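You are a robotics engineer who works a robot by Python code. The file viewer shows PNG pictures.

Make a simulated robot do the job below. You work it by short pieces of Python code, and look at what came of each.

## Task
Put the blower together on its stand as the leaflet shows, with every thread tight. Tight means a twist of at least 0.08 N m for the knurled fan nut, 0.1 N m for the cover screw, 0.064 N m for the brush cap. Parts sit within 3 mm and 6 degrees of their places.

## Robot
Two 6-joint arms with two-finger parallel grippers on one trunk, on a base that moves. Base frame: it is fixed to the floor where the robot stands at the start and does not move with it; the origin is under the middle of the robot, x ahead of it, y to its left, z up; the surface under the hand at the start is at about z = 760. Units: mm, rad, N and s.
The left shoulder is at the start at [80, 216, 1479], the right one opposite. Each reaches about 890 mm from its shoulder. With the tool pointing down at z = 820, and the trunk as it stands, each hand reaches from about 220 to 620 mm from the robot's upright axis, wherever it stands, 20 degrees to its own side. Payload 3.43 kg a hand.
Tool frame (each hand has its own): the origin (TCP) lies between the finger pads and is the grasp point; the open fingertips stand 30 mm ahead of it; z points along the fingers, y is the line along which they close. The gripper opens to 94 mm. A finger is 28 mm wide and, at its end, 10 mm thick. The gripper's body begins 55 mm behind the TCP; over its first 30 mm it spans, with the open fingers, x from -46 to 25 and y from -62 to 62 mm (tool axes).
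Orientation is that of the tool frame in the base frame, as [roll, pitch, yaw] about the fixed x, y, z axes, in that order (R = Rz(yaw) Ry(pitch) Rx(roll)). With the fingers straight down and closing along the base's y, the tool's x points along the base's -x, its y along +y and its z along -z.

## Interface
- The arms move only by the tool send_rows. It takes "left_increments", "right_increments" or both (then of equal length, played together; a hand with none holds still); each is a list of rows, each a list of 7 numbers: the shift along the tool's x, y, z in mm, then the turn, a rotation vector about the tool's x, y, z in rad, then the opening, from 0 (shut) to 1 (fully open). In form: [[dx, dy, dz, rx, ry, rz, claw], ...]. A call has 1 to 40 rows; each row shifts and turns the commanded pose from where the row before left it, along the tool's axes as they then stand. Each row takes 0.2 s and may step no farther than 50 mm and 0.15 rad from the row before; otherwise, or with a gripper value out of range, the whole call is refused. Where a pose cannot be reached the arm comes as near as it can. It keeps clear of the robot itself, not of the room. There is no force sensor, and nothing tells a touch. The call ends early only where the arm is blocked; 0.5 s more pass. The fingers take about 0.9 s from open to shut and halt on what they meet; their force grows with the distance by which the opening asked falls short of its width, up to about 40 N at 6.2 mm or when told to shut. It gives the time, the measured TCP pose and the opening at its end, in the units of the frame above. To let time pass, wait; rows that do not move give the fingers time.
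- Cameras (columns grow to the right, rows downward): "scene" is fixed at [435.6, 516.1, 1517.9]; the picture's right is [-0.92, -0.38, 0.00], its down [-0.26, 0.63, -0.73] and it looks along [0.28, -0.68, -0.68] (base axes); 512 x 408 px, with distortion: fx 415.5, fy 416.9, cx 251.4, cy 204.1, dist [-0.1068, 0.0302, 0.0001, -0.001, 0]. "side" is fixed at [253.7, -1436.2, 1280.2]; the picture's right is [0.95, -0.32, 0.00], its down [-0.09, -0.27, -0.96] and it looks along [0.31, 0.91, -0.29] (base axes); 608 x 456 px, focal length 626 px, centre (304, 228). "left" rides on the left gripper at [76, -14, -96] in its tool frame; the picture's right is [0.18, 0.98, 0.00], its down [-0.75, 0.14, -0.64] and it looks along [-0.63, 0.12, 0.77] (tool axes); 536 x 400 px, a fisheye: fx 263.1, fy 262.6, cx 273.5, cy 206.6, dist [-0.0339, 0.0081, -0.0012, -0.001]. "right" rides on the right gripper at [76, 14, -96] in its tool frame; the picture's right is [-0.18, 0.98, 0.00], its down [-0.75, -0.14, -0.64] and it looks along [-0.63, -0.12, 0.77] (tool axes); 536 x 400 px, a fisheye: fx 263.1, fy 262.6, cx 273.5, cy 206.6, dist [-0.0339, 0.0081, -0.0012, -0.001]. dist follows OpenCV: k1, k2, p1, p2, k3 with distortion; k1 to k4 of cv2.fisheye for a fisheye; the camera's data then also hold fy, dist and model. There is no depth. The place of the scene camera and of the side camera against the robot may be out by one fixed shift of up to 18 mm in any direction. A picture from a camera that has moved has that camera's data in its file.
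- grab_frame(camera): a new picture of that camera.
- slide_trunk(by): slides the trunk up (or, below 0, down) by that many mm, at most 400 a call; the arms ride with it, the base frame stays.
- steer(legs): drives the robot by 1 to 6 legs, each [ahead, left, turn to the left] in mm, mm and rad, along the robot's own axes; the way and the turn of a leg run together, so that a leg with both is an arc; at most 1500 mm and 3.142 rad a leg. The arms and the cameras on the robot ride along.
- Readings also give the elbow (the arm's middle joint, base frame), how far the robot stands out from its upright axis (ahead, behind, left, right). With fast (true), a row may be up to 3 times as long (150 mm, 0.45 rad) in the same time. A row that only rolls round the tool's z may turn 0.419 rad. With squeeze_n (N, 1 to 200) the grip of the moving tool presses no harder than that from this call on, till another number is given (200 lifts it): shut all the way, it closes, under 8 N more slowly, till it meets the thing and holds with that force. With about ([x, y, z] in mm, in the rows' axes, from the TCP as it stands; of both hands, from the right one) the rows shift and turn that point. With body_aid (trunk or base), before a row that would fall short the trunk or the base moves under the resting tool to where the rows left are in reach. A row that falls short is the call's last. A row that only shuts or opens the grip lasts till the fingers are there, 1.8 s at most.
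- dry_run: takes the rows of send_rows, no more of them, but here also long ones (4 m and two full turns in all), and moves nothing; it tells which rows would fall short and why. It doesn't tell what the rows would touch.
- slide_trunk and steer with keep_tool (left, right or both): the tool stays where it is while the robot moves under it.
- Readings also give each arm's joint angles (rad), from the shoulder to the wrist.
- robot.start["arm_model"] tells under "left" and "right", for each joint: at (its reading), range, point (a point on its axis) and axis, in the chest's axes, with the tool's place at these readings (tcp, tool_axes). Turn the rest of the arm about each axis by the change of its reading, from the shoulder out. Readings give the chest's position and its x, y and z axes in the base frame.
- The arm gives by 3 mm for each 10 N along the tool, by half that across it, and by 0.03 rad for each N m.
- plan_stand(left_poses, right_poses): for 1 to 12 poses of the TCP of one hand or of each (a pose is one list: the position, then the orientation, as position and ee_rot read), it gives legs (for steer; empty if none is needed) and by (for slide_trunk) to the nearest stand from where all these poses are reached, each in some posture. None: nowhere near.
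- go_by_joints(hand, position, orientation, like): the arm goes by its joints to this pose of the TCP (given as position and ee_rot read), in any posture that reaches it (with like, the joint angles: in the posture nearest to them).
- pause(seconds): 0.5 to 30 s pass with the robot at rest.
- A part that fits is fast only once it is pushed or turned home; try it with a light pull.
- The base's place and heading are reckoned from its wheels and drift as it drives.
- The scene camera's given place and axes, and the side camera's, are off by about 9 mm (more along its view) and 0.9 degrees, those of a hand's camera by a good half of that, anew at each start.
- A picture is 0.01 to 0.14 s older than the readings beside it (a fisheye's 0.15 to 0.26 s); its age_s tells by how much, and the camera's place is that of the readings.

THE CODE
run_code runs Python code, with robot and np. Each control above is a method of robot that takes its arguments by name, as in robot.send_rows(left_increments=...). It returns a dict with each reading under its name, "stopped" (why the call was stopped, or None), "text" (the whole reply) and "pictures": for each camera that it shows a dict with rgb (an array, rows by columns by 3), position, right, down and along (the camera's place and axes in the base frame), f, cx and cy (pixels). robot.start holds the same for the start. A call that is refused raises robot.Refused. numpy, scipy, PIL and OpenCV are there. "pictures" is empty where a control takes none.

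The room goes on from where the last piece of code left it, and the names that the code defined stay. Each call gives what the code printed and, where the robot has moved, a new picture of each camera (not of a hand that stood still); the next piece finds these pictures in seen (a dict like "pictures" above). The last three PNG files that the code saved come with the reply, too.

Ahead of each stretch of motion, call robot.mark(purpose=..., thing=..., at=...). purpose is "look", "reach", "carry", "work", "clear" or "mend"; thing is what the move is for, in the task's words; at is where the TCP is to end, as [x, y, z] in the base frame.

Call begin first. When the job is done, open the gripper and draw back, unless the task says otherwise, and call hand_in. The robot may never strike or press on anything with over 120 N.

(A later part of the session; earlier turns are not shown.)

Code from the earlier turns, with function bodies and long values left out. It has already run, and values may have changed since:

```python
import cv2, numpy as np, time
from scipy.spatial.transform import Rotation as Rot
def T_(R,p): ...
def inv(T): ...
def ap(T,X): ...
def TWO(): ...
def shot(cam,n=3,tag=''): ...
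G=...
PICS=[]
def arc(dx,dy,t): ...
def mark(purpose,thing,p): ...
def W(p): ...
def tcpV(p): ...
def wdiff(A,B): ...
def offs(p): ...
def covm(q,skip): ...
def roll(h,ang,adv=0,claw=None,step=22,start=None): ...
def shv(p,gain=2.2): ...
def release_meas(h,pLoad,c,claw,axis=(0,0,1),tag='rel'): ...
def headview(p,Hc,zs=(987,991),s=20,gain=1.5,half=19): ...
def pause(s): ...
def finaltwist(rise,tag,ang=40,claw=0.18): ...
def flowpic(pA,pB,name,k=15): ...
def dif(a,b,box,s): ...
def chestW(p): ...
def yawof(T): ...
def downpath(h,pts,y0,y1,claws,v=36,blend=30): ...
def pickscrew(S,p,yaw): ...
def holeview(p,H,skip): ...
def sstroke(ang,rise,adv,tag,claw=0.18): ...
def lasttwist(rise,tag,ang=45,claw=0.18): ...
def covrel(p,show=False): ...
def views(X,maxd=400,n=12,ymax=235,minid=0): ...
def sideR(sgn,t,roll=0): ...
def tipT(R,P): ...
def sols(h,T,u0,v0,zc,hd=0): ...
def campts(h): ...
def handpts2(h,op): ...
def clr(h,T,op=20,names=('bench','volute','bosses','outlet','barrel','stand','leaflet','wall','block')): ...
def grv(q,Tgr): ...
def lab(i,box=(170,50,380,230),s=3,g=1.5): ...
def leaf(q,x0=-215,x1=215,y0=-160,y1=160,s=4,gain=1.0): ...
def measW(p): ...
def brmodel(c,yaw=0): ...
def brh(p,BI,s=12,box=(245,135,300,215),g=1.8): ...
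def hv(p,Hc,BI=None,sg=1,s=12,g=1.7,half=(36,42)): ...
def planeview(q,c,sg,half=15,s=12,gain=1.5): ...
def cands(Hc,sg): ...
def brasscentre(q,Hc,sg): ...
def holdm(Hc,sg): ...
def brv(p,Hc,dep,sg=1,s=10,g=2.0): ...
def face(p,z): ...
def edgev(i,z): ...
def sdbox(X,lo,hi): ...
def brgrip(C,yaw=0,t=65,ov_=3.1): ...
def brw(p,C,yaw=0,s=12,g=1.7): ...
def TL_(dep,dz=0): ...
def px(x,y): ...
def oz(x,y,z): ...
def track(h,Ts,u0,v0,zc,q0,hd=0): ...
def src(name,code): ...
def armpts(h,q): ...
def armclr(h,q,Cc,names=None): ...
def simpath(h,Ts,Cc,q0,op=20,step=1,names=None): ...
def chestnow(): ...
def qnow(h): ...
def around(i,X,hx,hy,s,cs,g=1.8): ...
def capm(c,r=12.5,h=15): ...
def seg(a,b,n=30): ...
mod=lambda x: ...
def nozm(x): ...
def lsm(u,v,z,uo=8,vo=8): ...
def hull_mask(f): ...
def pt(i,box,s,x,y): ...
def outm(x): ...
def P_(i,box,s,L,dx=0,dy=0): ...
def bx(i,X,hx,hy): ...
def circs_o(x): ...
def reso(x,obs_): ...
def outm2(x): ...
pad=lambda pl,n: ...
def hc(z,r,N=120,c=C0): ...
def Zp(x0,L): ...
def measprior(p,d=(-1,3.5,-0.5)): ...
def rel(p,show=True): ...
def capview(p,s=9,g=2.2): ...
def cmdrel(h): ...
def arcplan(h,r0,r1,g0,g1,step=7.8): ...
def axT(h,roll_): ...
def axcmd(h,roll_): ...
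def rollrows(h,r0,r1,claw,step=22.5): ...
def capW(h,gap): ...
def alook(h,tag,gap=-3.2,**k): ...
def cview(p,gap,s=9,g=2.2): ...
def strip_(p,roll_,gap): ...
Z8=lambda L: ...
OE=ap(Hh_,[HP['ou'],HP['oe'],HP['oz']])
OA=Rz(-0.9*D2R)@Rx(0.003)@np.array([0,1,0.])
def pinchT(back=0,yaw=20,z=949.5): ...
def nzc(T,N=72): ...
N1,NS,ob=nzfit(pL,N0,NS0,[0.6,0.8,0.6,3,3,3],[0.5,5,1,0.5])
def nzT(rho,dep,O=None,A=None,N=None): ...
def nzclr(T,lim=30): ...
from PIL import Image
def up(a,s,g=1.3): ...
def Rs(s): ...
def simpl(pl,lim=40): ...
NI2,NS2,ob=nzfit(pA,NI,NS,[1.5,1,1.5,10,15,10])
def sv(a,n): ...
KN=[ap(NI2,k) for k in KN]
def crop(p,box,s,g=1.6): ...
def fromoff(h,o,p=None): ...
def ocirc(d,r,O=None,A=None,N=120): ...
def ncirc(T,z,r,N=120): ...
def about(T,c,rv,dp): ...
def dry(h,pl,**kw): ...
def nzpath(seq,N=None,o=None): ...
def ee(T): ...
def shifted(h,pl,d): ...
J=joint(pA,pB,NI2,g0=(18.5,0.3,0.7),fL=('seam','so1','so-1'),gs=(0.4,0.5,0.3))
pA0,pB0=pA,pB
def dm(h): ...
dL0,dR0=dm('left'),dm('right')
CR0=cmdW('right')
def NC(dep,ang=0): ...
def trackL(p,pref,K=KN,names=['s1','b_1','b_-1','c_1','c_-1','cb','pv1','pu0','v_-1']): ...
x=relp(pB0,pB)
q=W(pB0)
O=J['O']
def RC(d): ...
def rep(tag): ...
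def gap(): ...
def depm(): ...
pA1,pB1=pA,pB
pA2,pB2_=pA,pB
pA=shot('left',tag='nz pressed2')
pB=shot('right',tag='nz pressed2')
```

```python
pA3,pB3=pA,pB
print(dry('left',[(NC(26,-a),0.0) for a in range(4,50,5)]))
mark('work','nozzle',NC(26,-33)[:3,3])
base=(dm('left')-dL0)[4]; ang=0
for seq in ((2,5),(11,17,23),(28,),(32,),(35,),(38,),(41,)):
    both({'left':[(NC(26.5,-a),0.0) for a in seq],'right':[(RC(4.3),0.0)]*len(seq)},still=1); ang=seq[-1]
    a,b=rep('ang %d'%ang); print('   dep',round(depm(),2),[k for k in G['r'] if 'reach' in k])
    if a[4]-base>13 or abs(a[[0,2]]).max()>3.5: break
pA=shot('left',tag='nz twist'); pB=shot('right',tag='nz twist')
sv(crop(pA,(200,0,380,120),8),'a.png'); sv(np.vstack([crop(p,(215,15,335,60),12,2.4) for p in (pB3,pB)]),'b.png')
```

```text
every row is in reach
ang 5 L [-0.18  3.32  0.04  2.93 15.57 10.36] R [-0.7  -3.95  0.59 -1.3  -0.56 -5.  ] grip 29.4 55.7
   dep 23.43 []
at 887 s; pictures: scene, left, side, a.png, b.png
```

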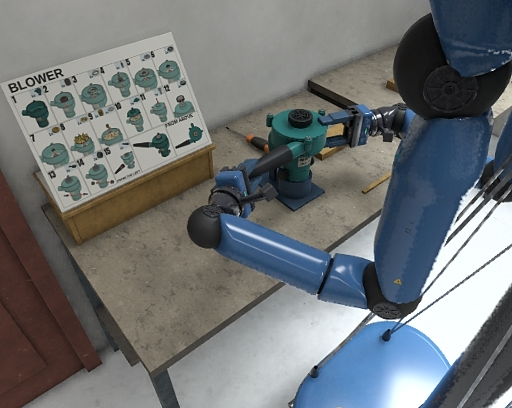

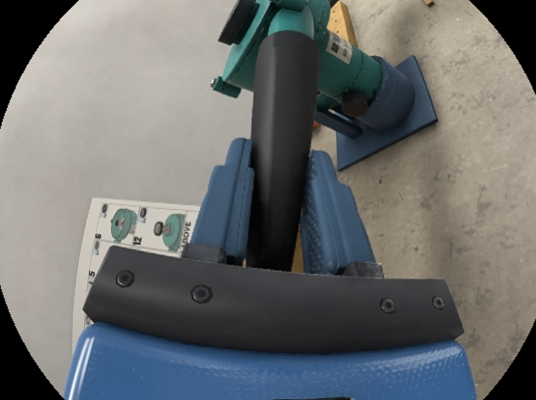

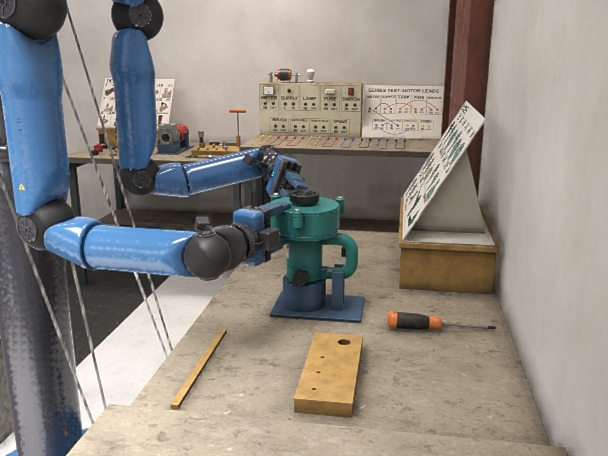

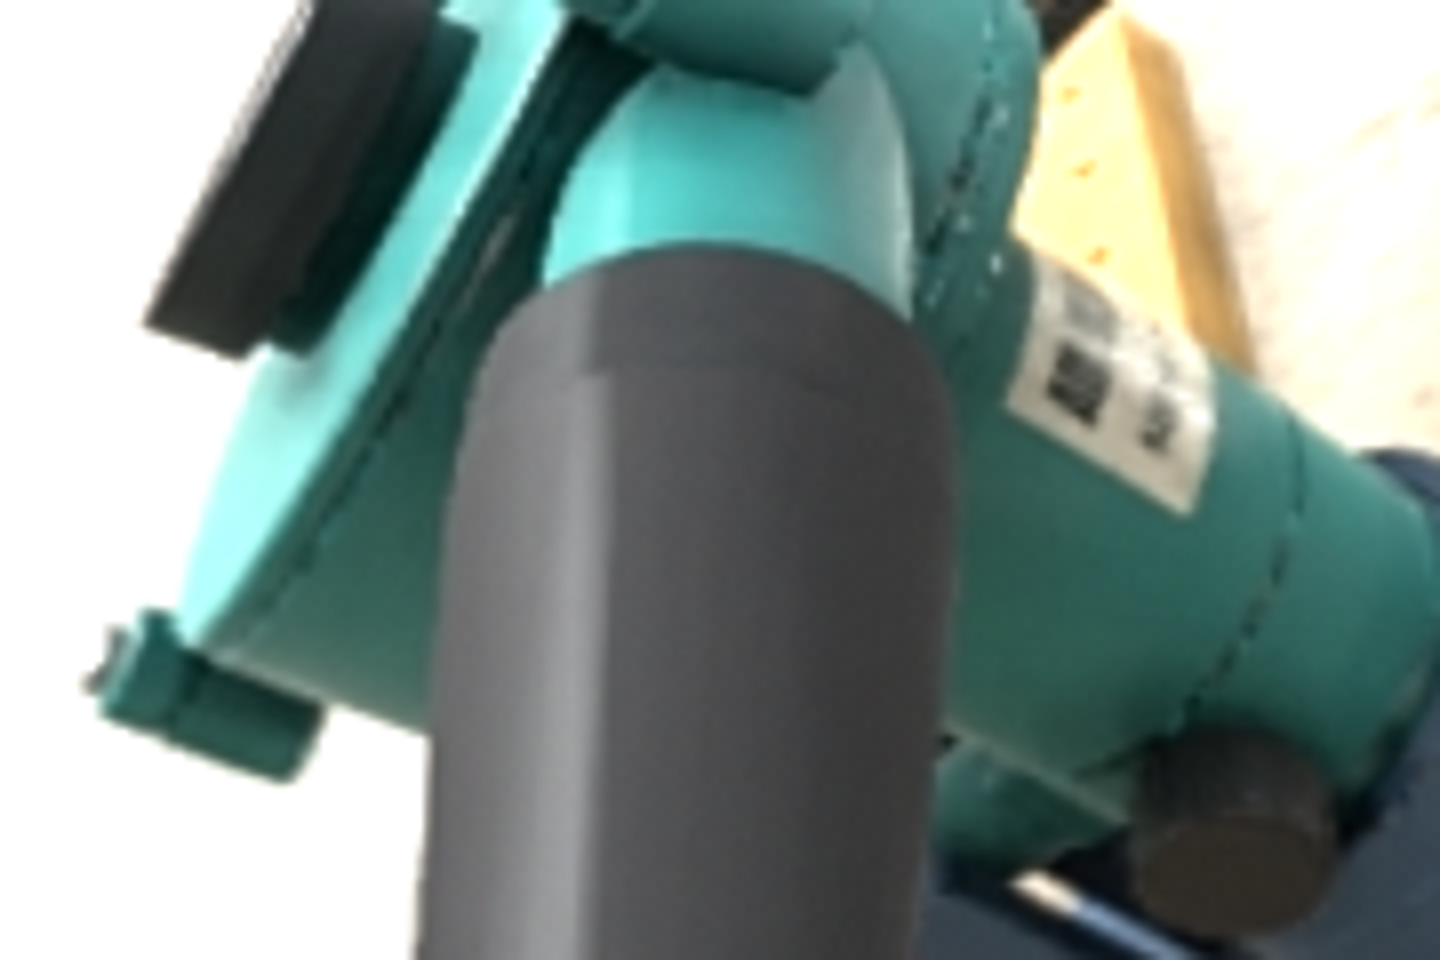

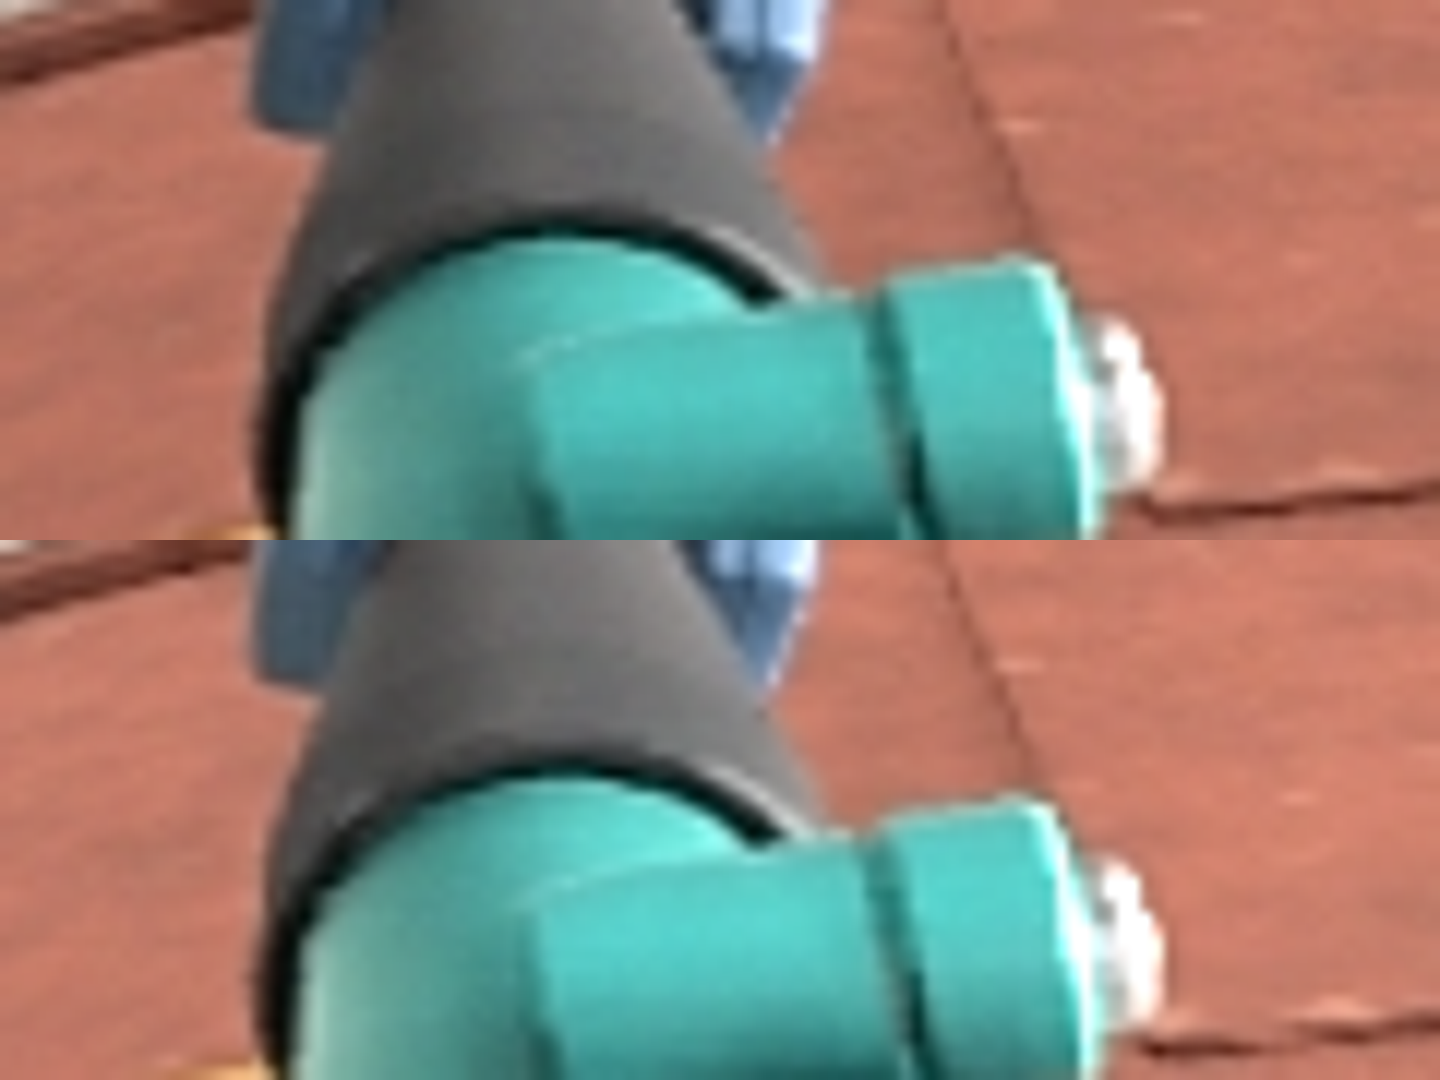

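```python
items=PICS.items() if isinstance(PICS,dict) else enumerate(PICS)
print([(i,p.get('tag')) for i,p in items if p.get('tag') and any(k in p.get('tag').lower() for k in ('leaf','gril','gr ','twist','pull'))])
N3,_,ob=nzfit(pA3,NI2,NS,[2,2,2,25,25,25]); N4,_,ob=nzfit(pA,NI2,NS,[2,2,2,25,25,25])
import os; print(sorted(f for f in os.listdir('.') if f.endswith('.png')))
```

```text
[(123, 'leaflet'), (151, 'over grille'), (277, 'pull'), (278, 'pull'), (279, 'pull'), (280, 'pull'), (337, 'grille'), (412, 'grille'), (421, 'grpull'), (424, 'grpull2'), (482, 'cappull'), (483, 'cappull'), (535, 'nz twist'), (536, 'nz twist')]
nozzle dx [-0.03  0.02  0.27  0.03  2.06 -0.01 -0.    0.    0.    0.  ] sd [ 0.71  0.1   0.32 13.28 10.   21.23] [('m', 25, -0.02), ('y1', 5, 0.05), ('y-1', 4, -0.24), ('c1', 24, -0.02), ('c-1', 24, 0.03)] mouth [ 52.89  -0.64 107.75]
nozzle dx [-0.26  0.06  0.29 -0.29  4.56  0.21 -0.    0.    0.    0.  ] sd [ 0.77  0.11  0.32 13.31 10.84 21.22] [('m', 26, -0.03), ('y1', 5, 0.09), ('y-1', 4, -0.37), ('c1', 24, -0.03), ('c-1', 22, -0.02)] mouth [ 52.86  -0.57 107.63]
['a.png', 'b.png', 'c.png', 'cov.png', 'fl.png', 'leaf.png', 'now.png', 'scr.png', 'seq.png', 'z.png', 'z2.png']
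at 887 s; pictures: none, as the robot has not moved
```

```python
def lagof(l,h):
    r=l['r']; Tm=T_(Rot.from_euler('xyz',r[h+'_ee_rot']).as_matrix(),r[h+'_position']); S_=G['TWO'][l['stand']]; return wdiff(S_@Tm,S_@l['cmd'][h])
t0=PICS[412]['r']['time_s']; t1=PICS[425]['r']['time_s']; print(t0,t1,[(i,PICS[i].get('tag'),PICS[i]['cam'],PICS[i]['r']['time_s']) for i in range(412,428)])
for l in G['log']:
    if t0<=l['r']['time_s']<=t1+3:
        for h in ('left','right'):
            C=G['TWO'][l['stand']]@l['cmd'][h]
            if np.hypot(*C[:2,3])<40: print(l['r']['time_s'],h,C[:3,3].round(1),'yaw %.1f'%np.degrees(np.arctan2(C[1,0],C[0,0])),lagof(l,h).round(1),l['r'][h+'_grip_width'])
im=Image.open('leaf.png'); print(im.size); im.save('a.png')
sv(crop(PICS[123],(0,0,536,400),3,1.0),'b.png')
```

```text
652.2 678.1 [(412, 'grille', 'left', 652.2), (413, '', 'side', 652.2), (414, 'grh', 'left', 656.2), (415, 'brpre', 'right', 656.2), (416, 'grg', 'left', 658.6), (417, 'grov', 'left', 663.1), (418, 'grov2', 'left', 664.2), (419, 'grin', 'left', 666.1), (420, 'grpress', 'left', 667.0), (421, 'grpull', 'left', 668.6), (422, 'grs0', 'left', 669.6), (423, 'grtw', 'left', 672.1), (424, 'grpull2', 'left', 673.2), (425, 'parked', 'left', 678.1), (426, 'br1h', 'right', 679.4), (427, 'br1d', 'right', 681.1)]
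663.1 left [   2.    -0.9 1032.8] yaw 168.6 [0.3 2.6 1.9 4.  6.4 4. ] 57.4
664.2 left [  -1.4   -2.7 1029.3] yaw 168.5 [-0.3  1.7  0.3  5.9  8.8  2.7] 57.4
666.1 left [  -1.    -2.7 1010.8] yaw 168.5 [-0.2  2.6  6.8  5.9  3.4 -7.3] 57.4
667.0 left [  -1.    -2.7 1005.3] yaw 168.5 [-0.3  2.5 12.2  1.1 -3.8 -6.3] 57.4
668.6 left [  -1.    -2.7 1019.5] yaw 168.5 [-0.5  2.   2.7  3.7  3.9 -7.3] 57.4
669.6 left [  -1.    -2.7 1011.3] yaw 168.5 [ 0.1  1.6  5.7  5.3  0.5 -5.3] 57.4
672.1 left [  -1.    -2.7 1011.3] yaw 108.4 [1.5 2.4 5.2 3.8 1.6 3.9] 57.2
673.2 left [  -1.    -2.7 1016.3] yaw 108.4 [ 1.3  2.4  0.3  3.5  2.5 -1.1] 57.2
673.7 left [  -1.    -2.7 1013.8] yaw 108.4 [ 1.5  2.4  2.7  2.9  4.4 -1.1] 57.2
674.5 left [  -1.    -2.7 1013.8] yaw 108.4 [-1.3  1.5  1.   3.5  2.5 -1.1] 69.4
(1980, 1620)
at 887 s; pictures: a.png, b.png
```

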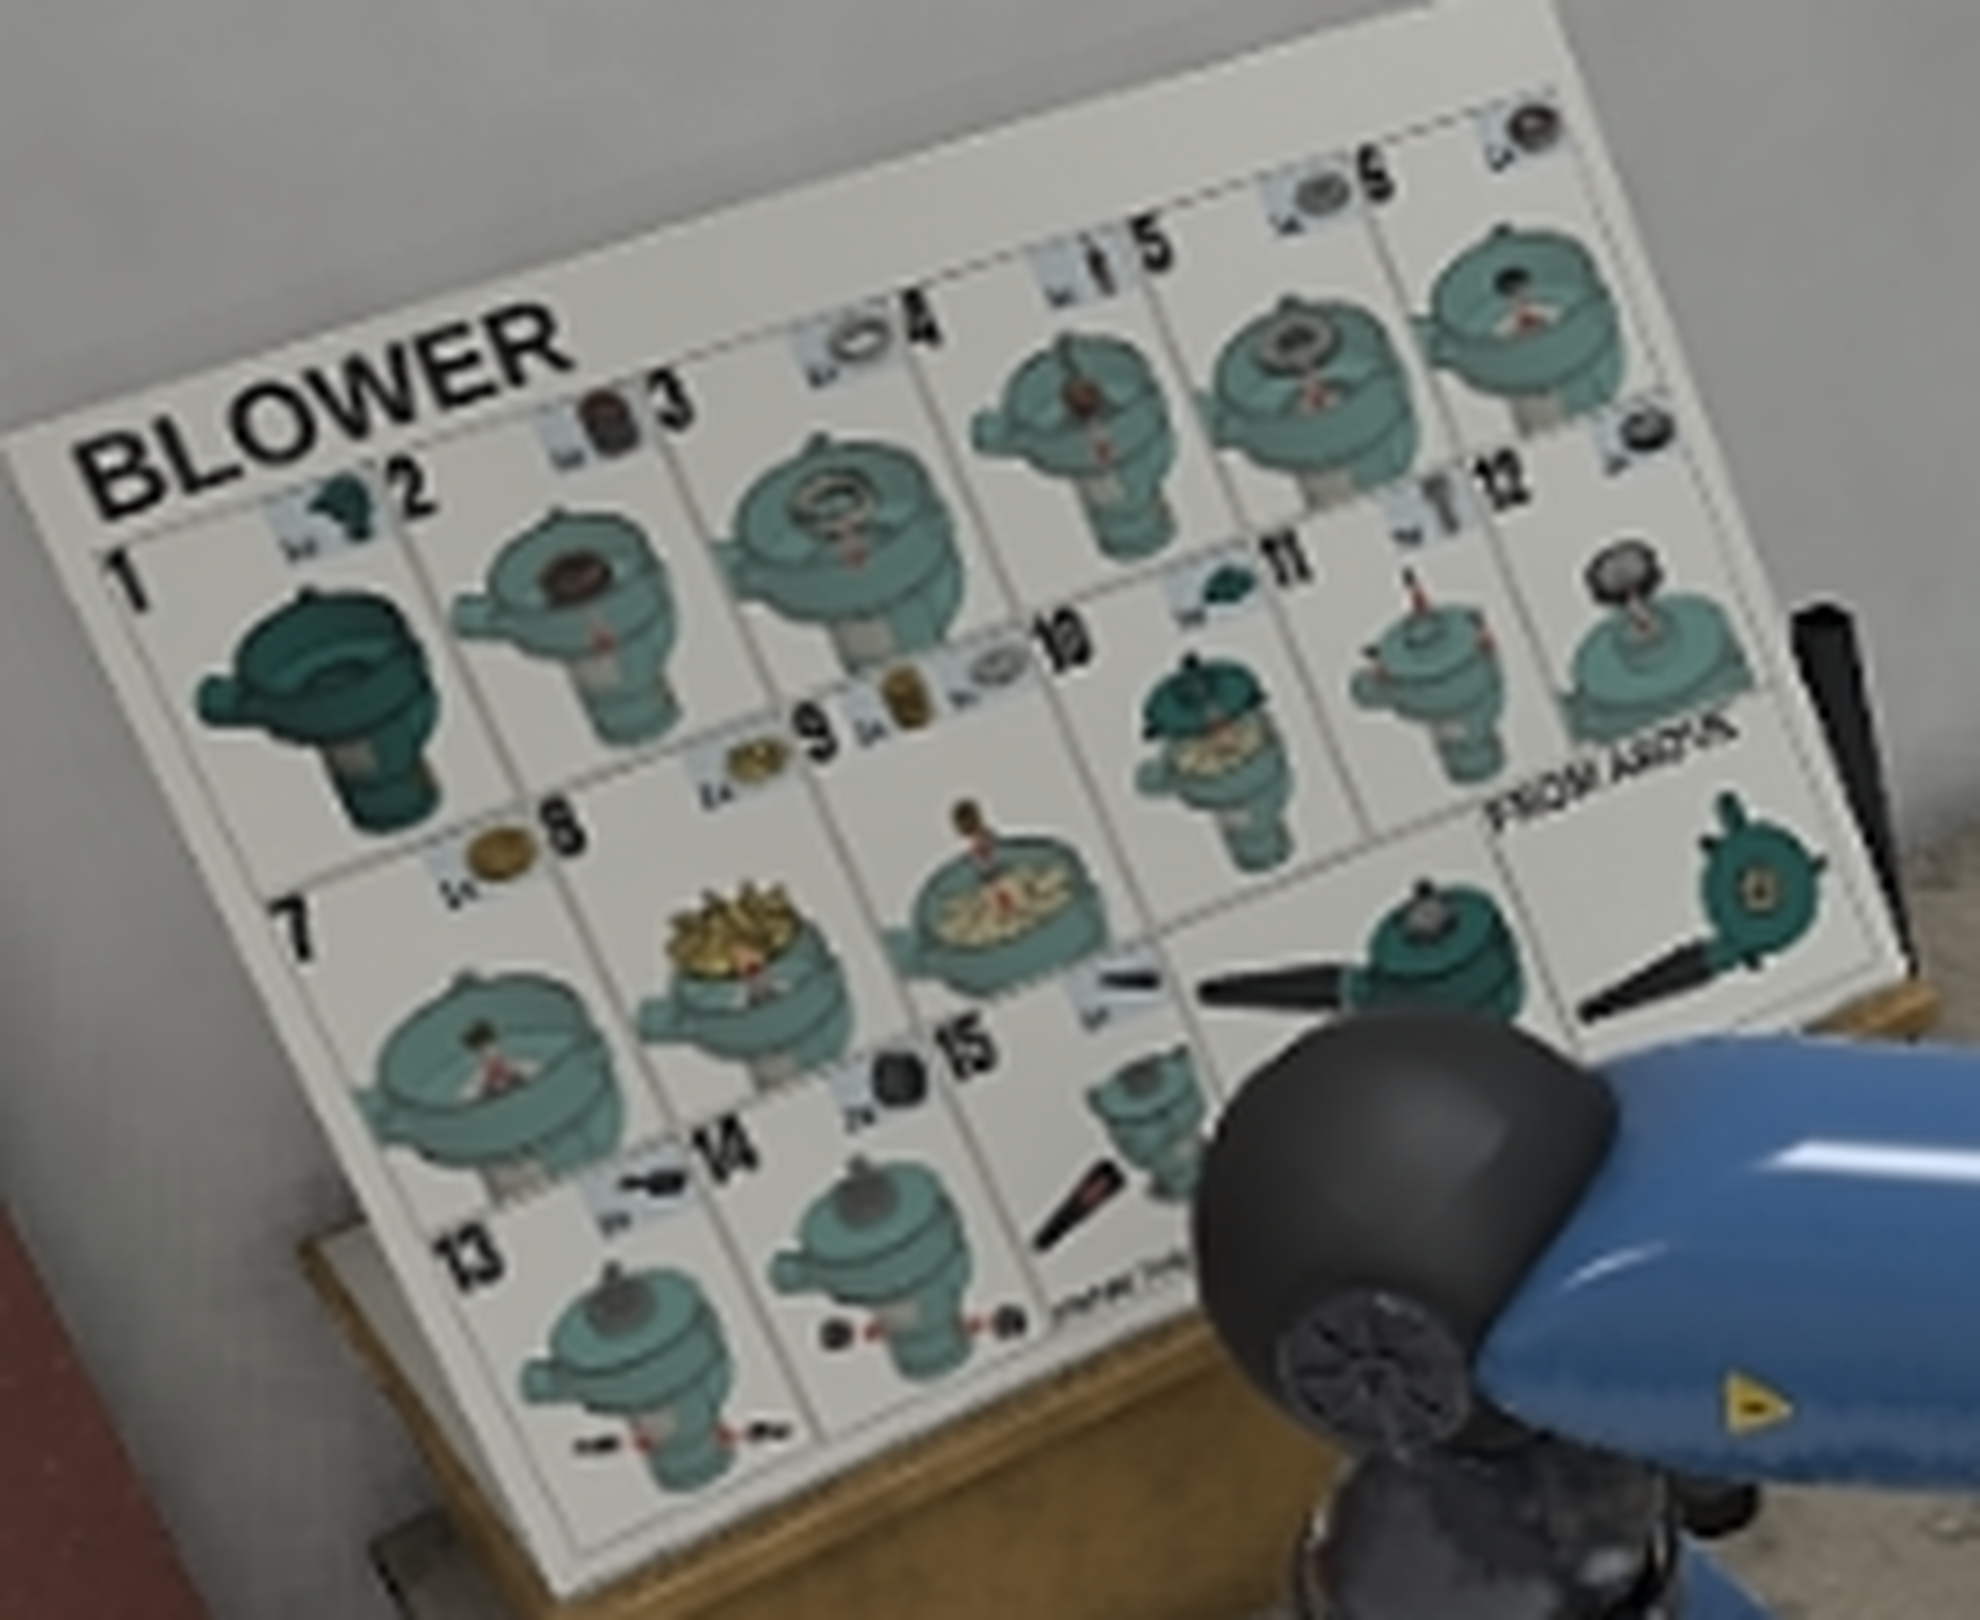

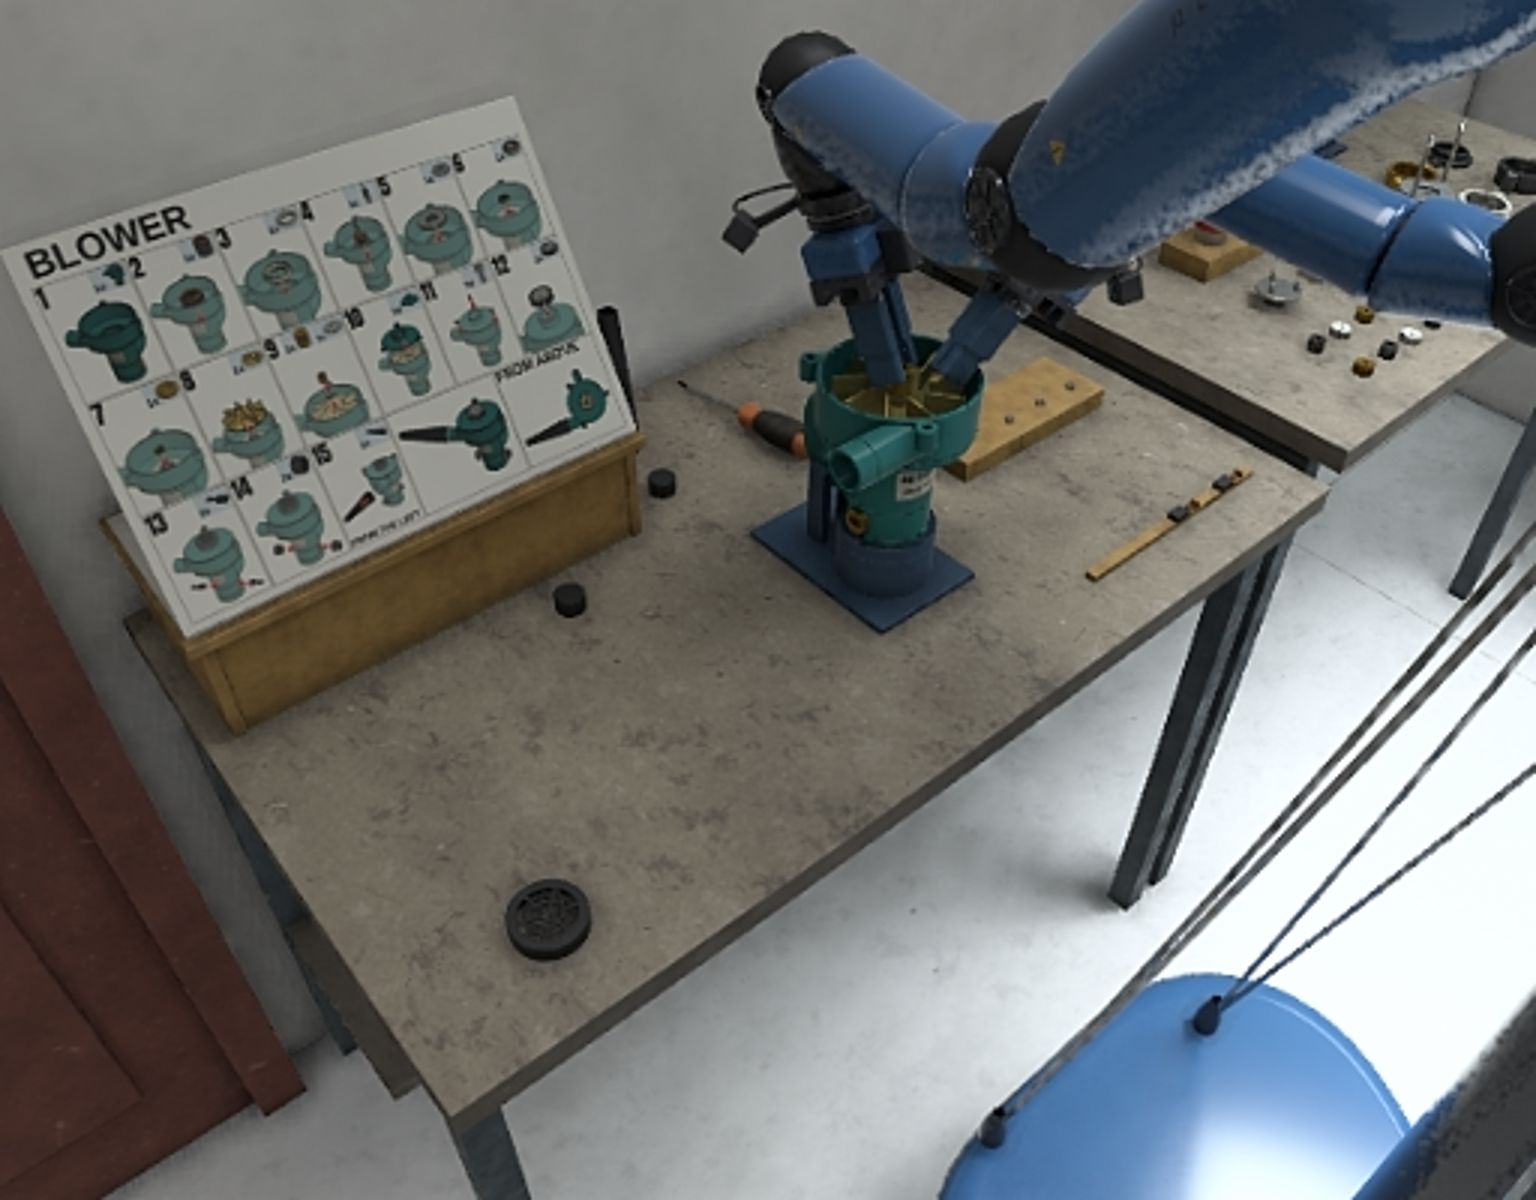

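```python
pA4,pB4=pA,pB
mark('work','nozzle',NC(20,-4)[:3,3])
both({'left':[(NC(d,-4),0.0) for d in (23.5,20.5)],'right':[(RC(d),0.0) for d in (0.7,-2.5)]},still=2); rep('pull'); print('dep',round(depm(),2))
pA=shot('left',tag='nz pull'); pB=shot('right',tag='nz pull')
sv(np.vstack([crop(p,(230,0,350,45),12) for p in (pA4,pA)]),'a.png'); sv(np.vstack([crop(p,(215,15,335,60),12,2.4) for p in (pB4,pB)]),'b.png')
```

```text
pull L [ 0.13 -2.67 -0.67 -2.46 -2.76  2.71] R [-0.37  2.63  0.61 -0.18 -3.16 -1.  ] grip 29.4 55.7
dep 23.29
at 888 s; pictures: scene, side, a.png, b.png
```

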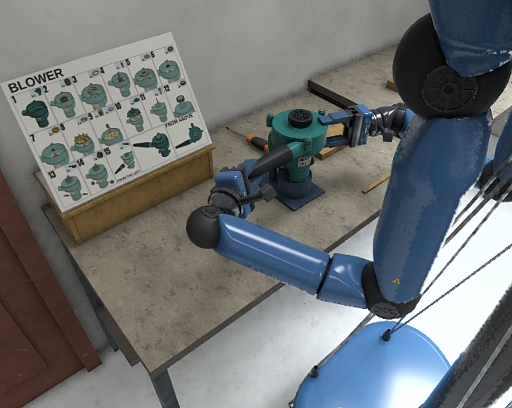

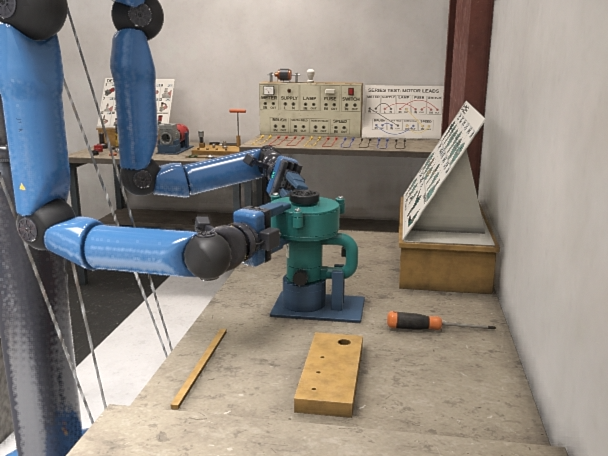

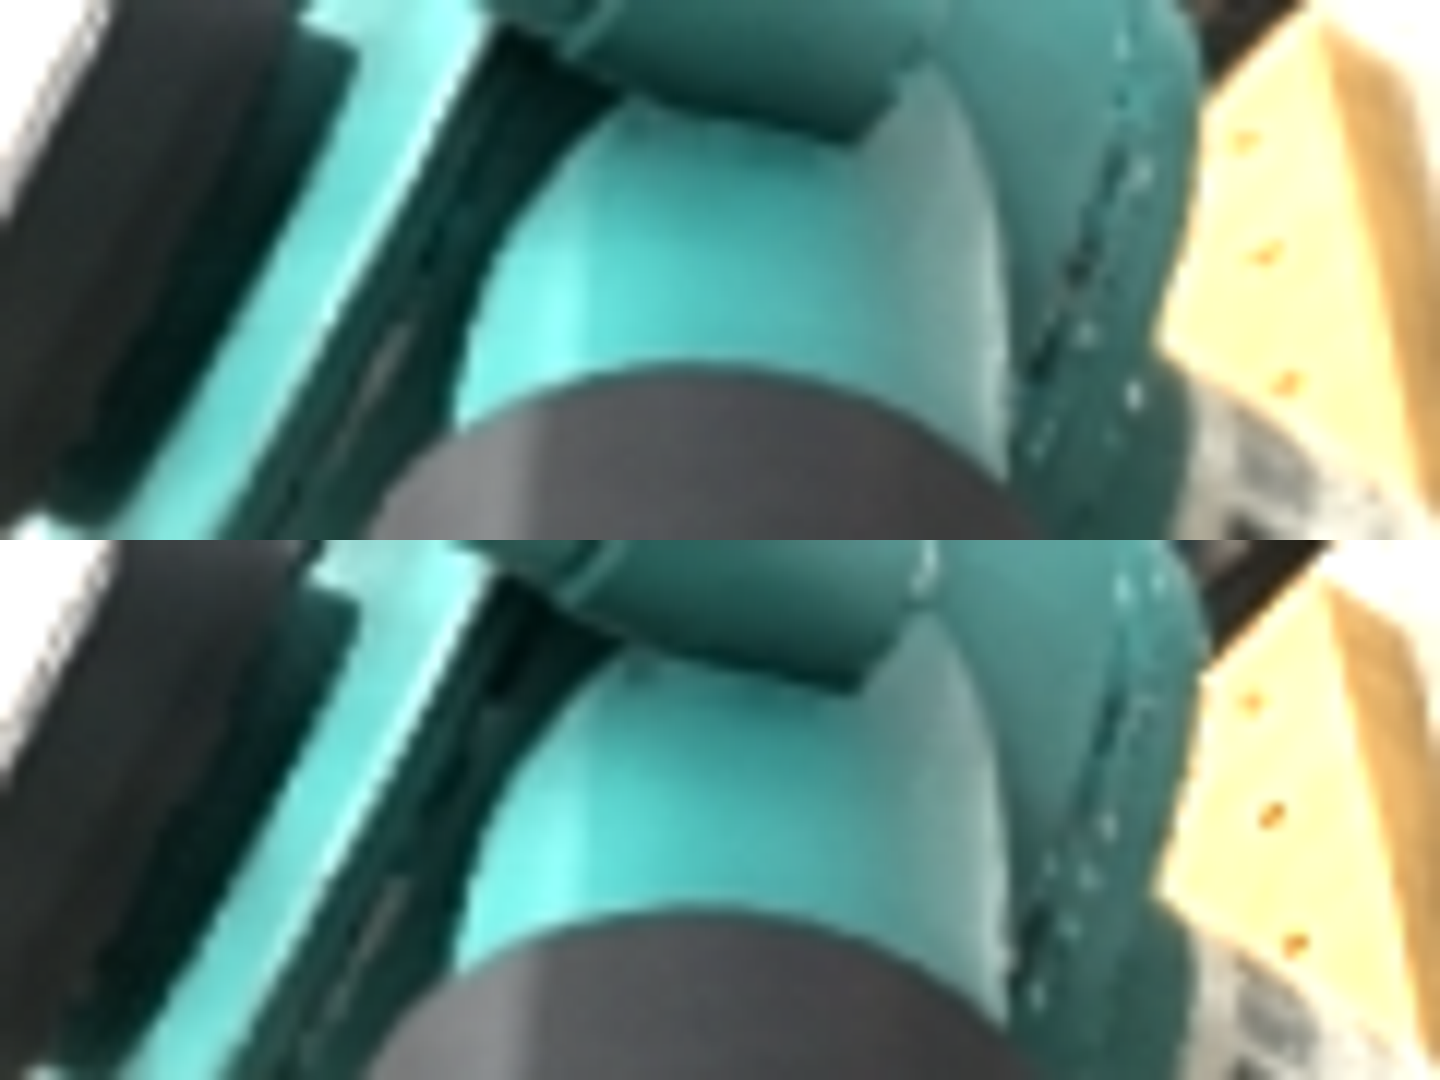

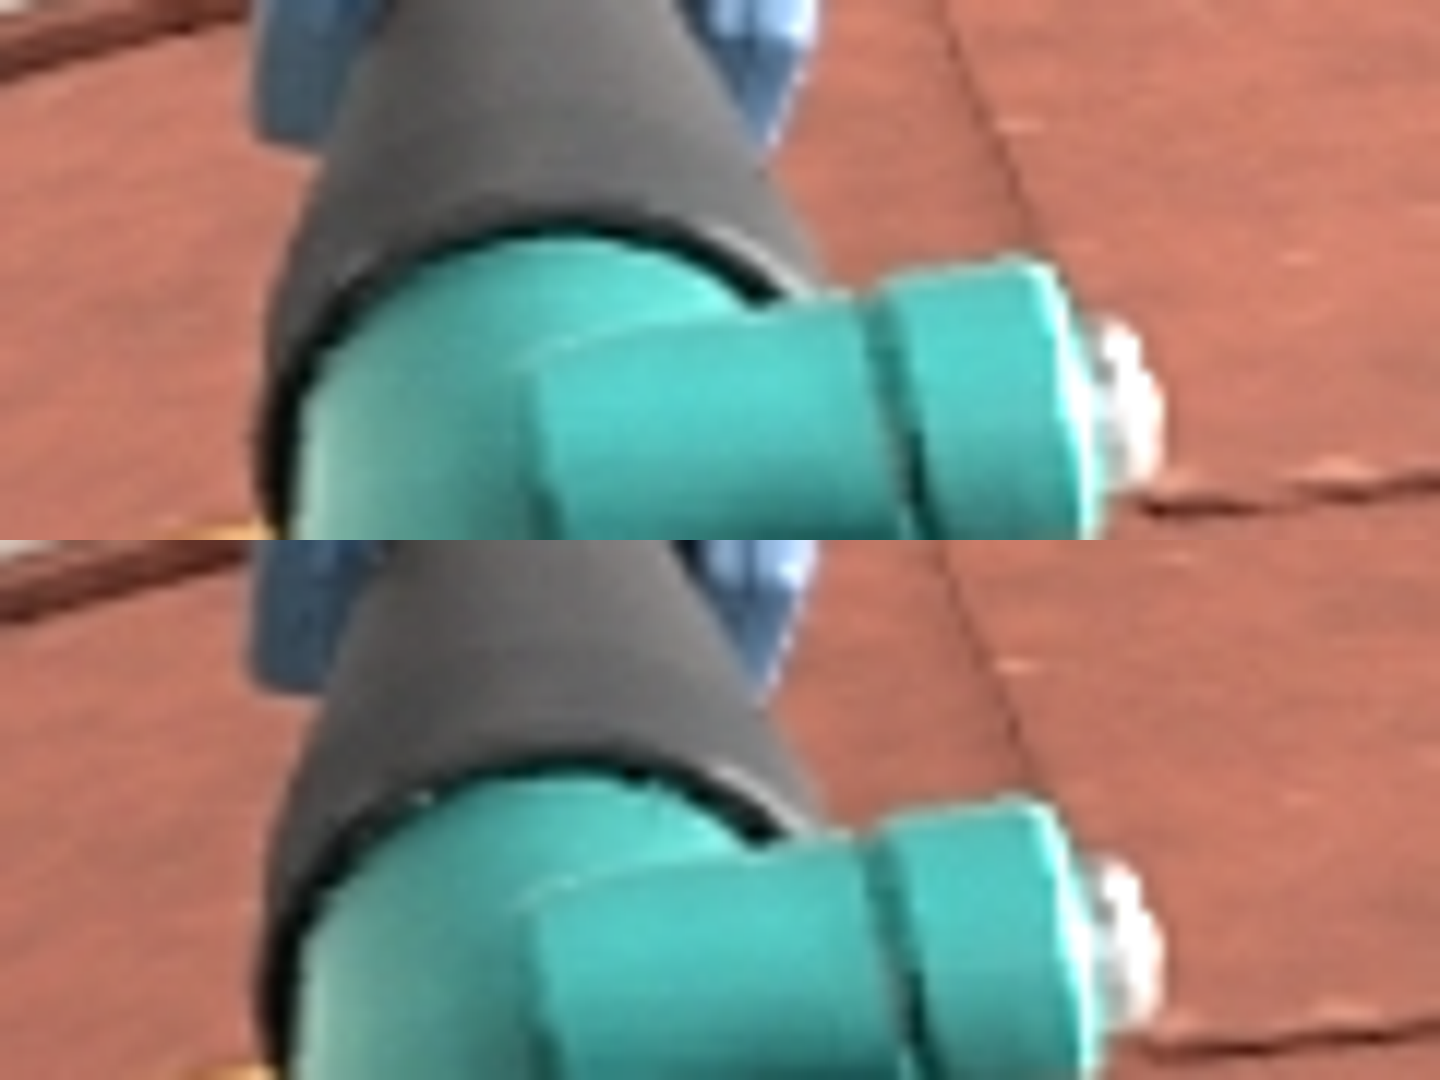

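```python
seqB=[('17',pB1),('22',pB2_),('23N',pB3),('twist',pB4),('pull',pB)]
seqA=[('17',pA1),('22',pA2),('23N',pA3),('twist',pA4),('pull',pA)]
sv(np.vstack([crop(p,(228,26,298,52),14,2.6) for n,p in seqB]),'b.png')
qR=W(pB0); O=J['O']; bos=lambda u:(u[:,1]<39)|(u[:,0]<255)
for n,p in seqB:
    f=p['f32']; g=f[...,1]-f[...,0]
    out=[]
    for x in (250,256,262,268,274):
        v=f[24:42,x,1]; i=int(np.argmin(v)); top=v[i:i+6].max(); th=(v[i]+top)/2; j=i+np.argmax(v[i:]>th); out.append(24+j-1+(th-v[j-1])/(v[j]-v[j-1]))
    # left silhouette of the collar and reference on the duct
    s=[]
    for y in (40,46,52):
        v=f[y,230:246,0]; th=(v[:3].mean()+v.min())/2; j=int(np.argmax(v<th)); s.append(230+j-1+(v[j-1]-th)/(v[j-1]-v[j]))
    v=f[44:60,290,1]; 
    print(n,np.round(out,2),np.round(s,2))
# left camera: housing pose from its own edges, then the mouth in the housing's frame
for n,p in seqA:
    T0=measW(p)@inv(measW(pA0))@tcpV(pA0); T0[:3,3]+=0
    r_=hloc2(p,T0,KN,wins=(2.5,1.5,0.8),sig=(1,1,1,3,3,3),names=['s1','s2','s3','b_1','b_-1','v_-1','c_1','c_-1','cb','pv1','pu0'])
    Nn,_,ob=nzfit(p,NI2,NS,[0.7,0.5,0.7,8,8,8],show=False); TN=tcpV(p)@Nn; d=TN[:3,3]-OE
    print(n,r_,'dep %.2f'%(-(d@OA)),(d-OA*(d@OA)).round(2),((TN[:3,2]-OA)*1e3).round(0))
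```

```text
17 [35.85 33.39 31.56 32.12 35.26] [237.49 236.68 236.26]
22 [36.06 33.99 33.49 33.82 36.51] [237.67 236.55 235.84]
23N [37.53 35.06 34.46 35.39 37.64] [237.59 236.79 235.83]
twist [37.34 35.15 34.43 35.42 37.64] [237.58 236.87 235.86]
pull [35.75 34.82 34.29 35.15 37.63] [237.63 236.83 235.86]
17 (133, 0.14) dep 15.66 [ 0.41 -0.   -0.54] [-22.   0.   6.]
22 (132, 0.17) dep 19.39 [ 0.48 -0.01 -0.45] [-10.   0.  -1.]
23N (127, 0.16) dep 22.09 [ 0.94 -0.01 -3.24] [-14.   0.  -2.]
twist (134, 0.2) dep 21.09 [ 0.26 -0.   -0.4 ] [-11.   0.   2.]
pull (139, 0.13) dep 21.50 [ 0.82 -0.01 -0.12] [-8.  0. -4.]
at 888 s; pictures: b.png
```

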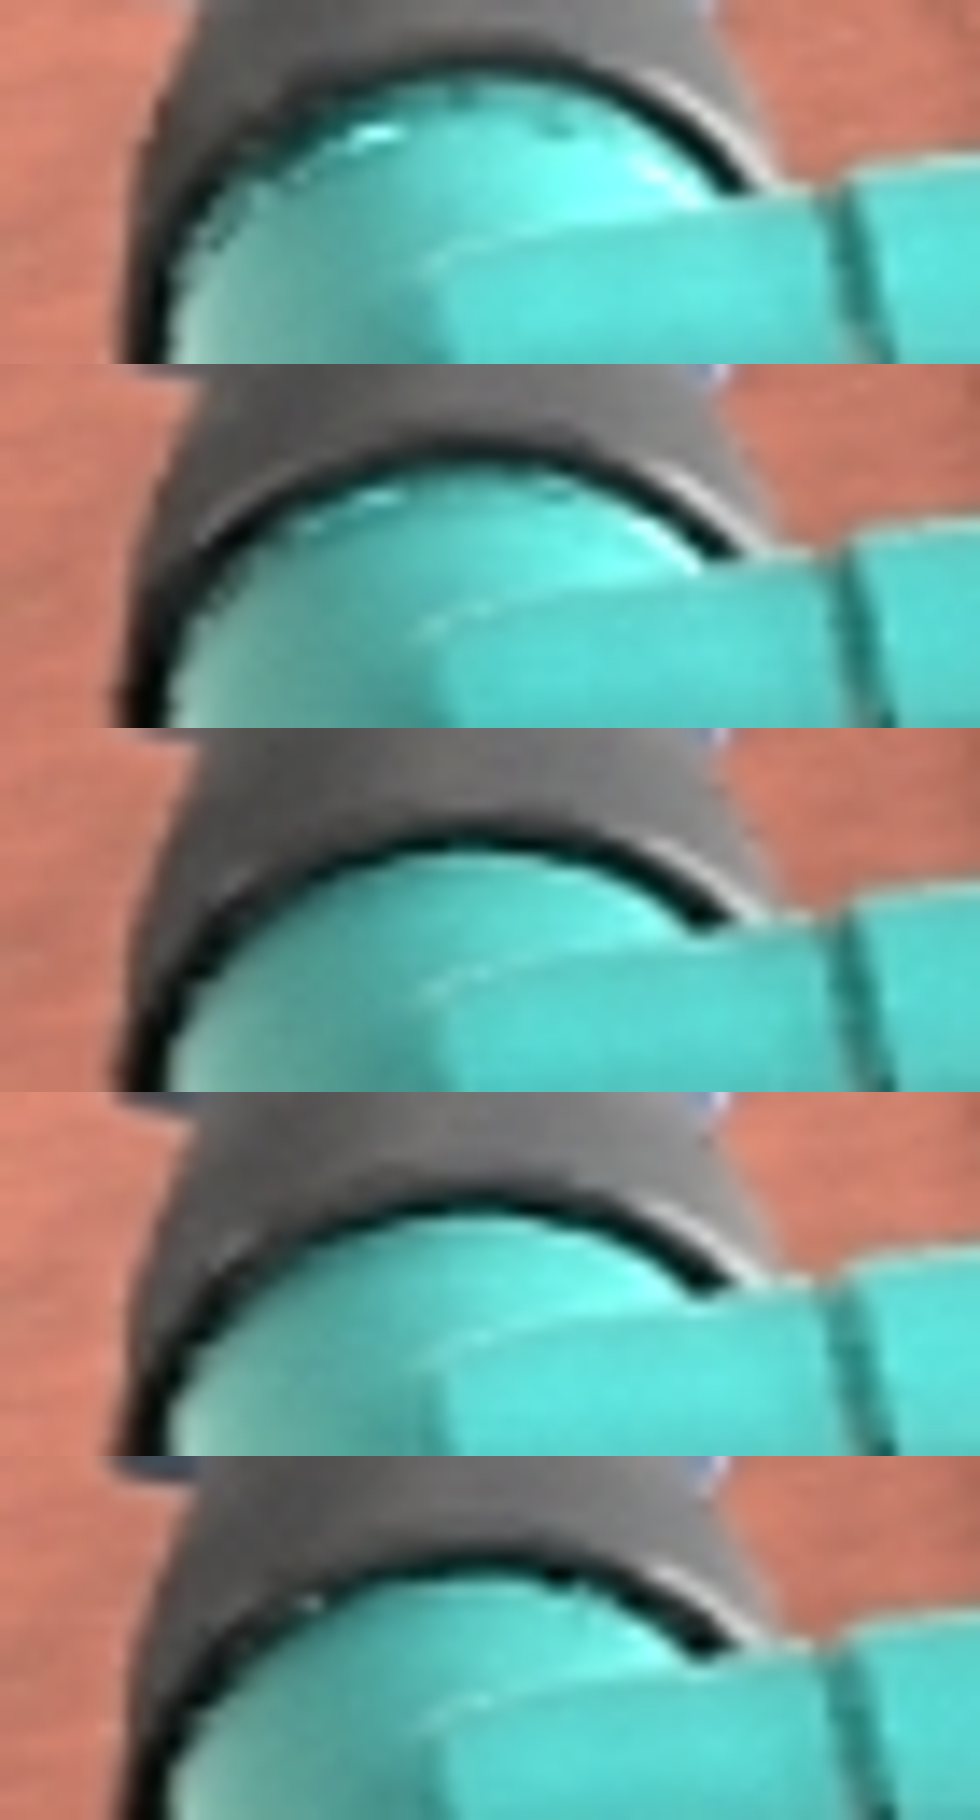

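```python
pA5,pB5=pA,pB
mark('clear','nozzle',NC(23.4,-4)[:3,3])
both({'left':[(NC(23.4,-4),0.0),(NC(23.4,-4),0.0),(NC(23.4,-4),0.47)],'right':[(RC(0.4),0.0)]*3},still=3); rep('open'); print('dep',round(depm(),2))
pA=shot('left',tag='nz free'); pB=shot('right',tag='nz free')
sv(np.hstack([crop(p,(210,0,360,280),5,1.8) for p in (pA5,pA)]),'a.png'); sv(np.hstack([crop(p,(228,0,298,60),12,2.6) for p in (pB5,pB)]),'b.png')
for n,p in (('pull',pB5),('free',pB)):
    f=p['f32']; out=[]
    for x in (250,256,262,268,274):
        v=f[24:42,x,1]; i=int(np.argmin(v)); top=v[i:i+6].max(); th=(v[i]+top)/2; j=i+np.argmax(v[i:]>th); out.append(24+j-1+(th-v[j-1])/(v[j]-v[j-1]))
    print(n,np.round(out,2))
Nn,_,ob=nzfit(pA,NI2,NS,[2,2,2,25,25,25])
```

```text
open L [-1.68 -1.19  0.74 -1.37 -0.9   2.12] R [-0.55 -0.23  0.6  -0.18 -3.16 -1.  ] grip 44.8 55.7
dep 24.77
pull [35.75 34.82 34.29 35.15 37.63]
free [35.74 34.85 34.29 35.12 37.63]
nozzle dx [-2.32  0.11 -0.18 -0.64  6.42  0.45 -0.   -0.    0.    0.  ] sd [ 0.55  0.07  0.22 13.3   7.77 21.2 ] [('m', 26, 0.0), ('y1', 5, -0.02), ('c1', 50, -0.01), ('c-1', 51, -0.03)] mouth [ 50.95  -0.48 107.08]
at 890 s; pictures: scene, left, side, a.png, b.png
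```

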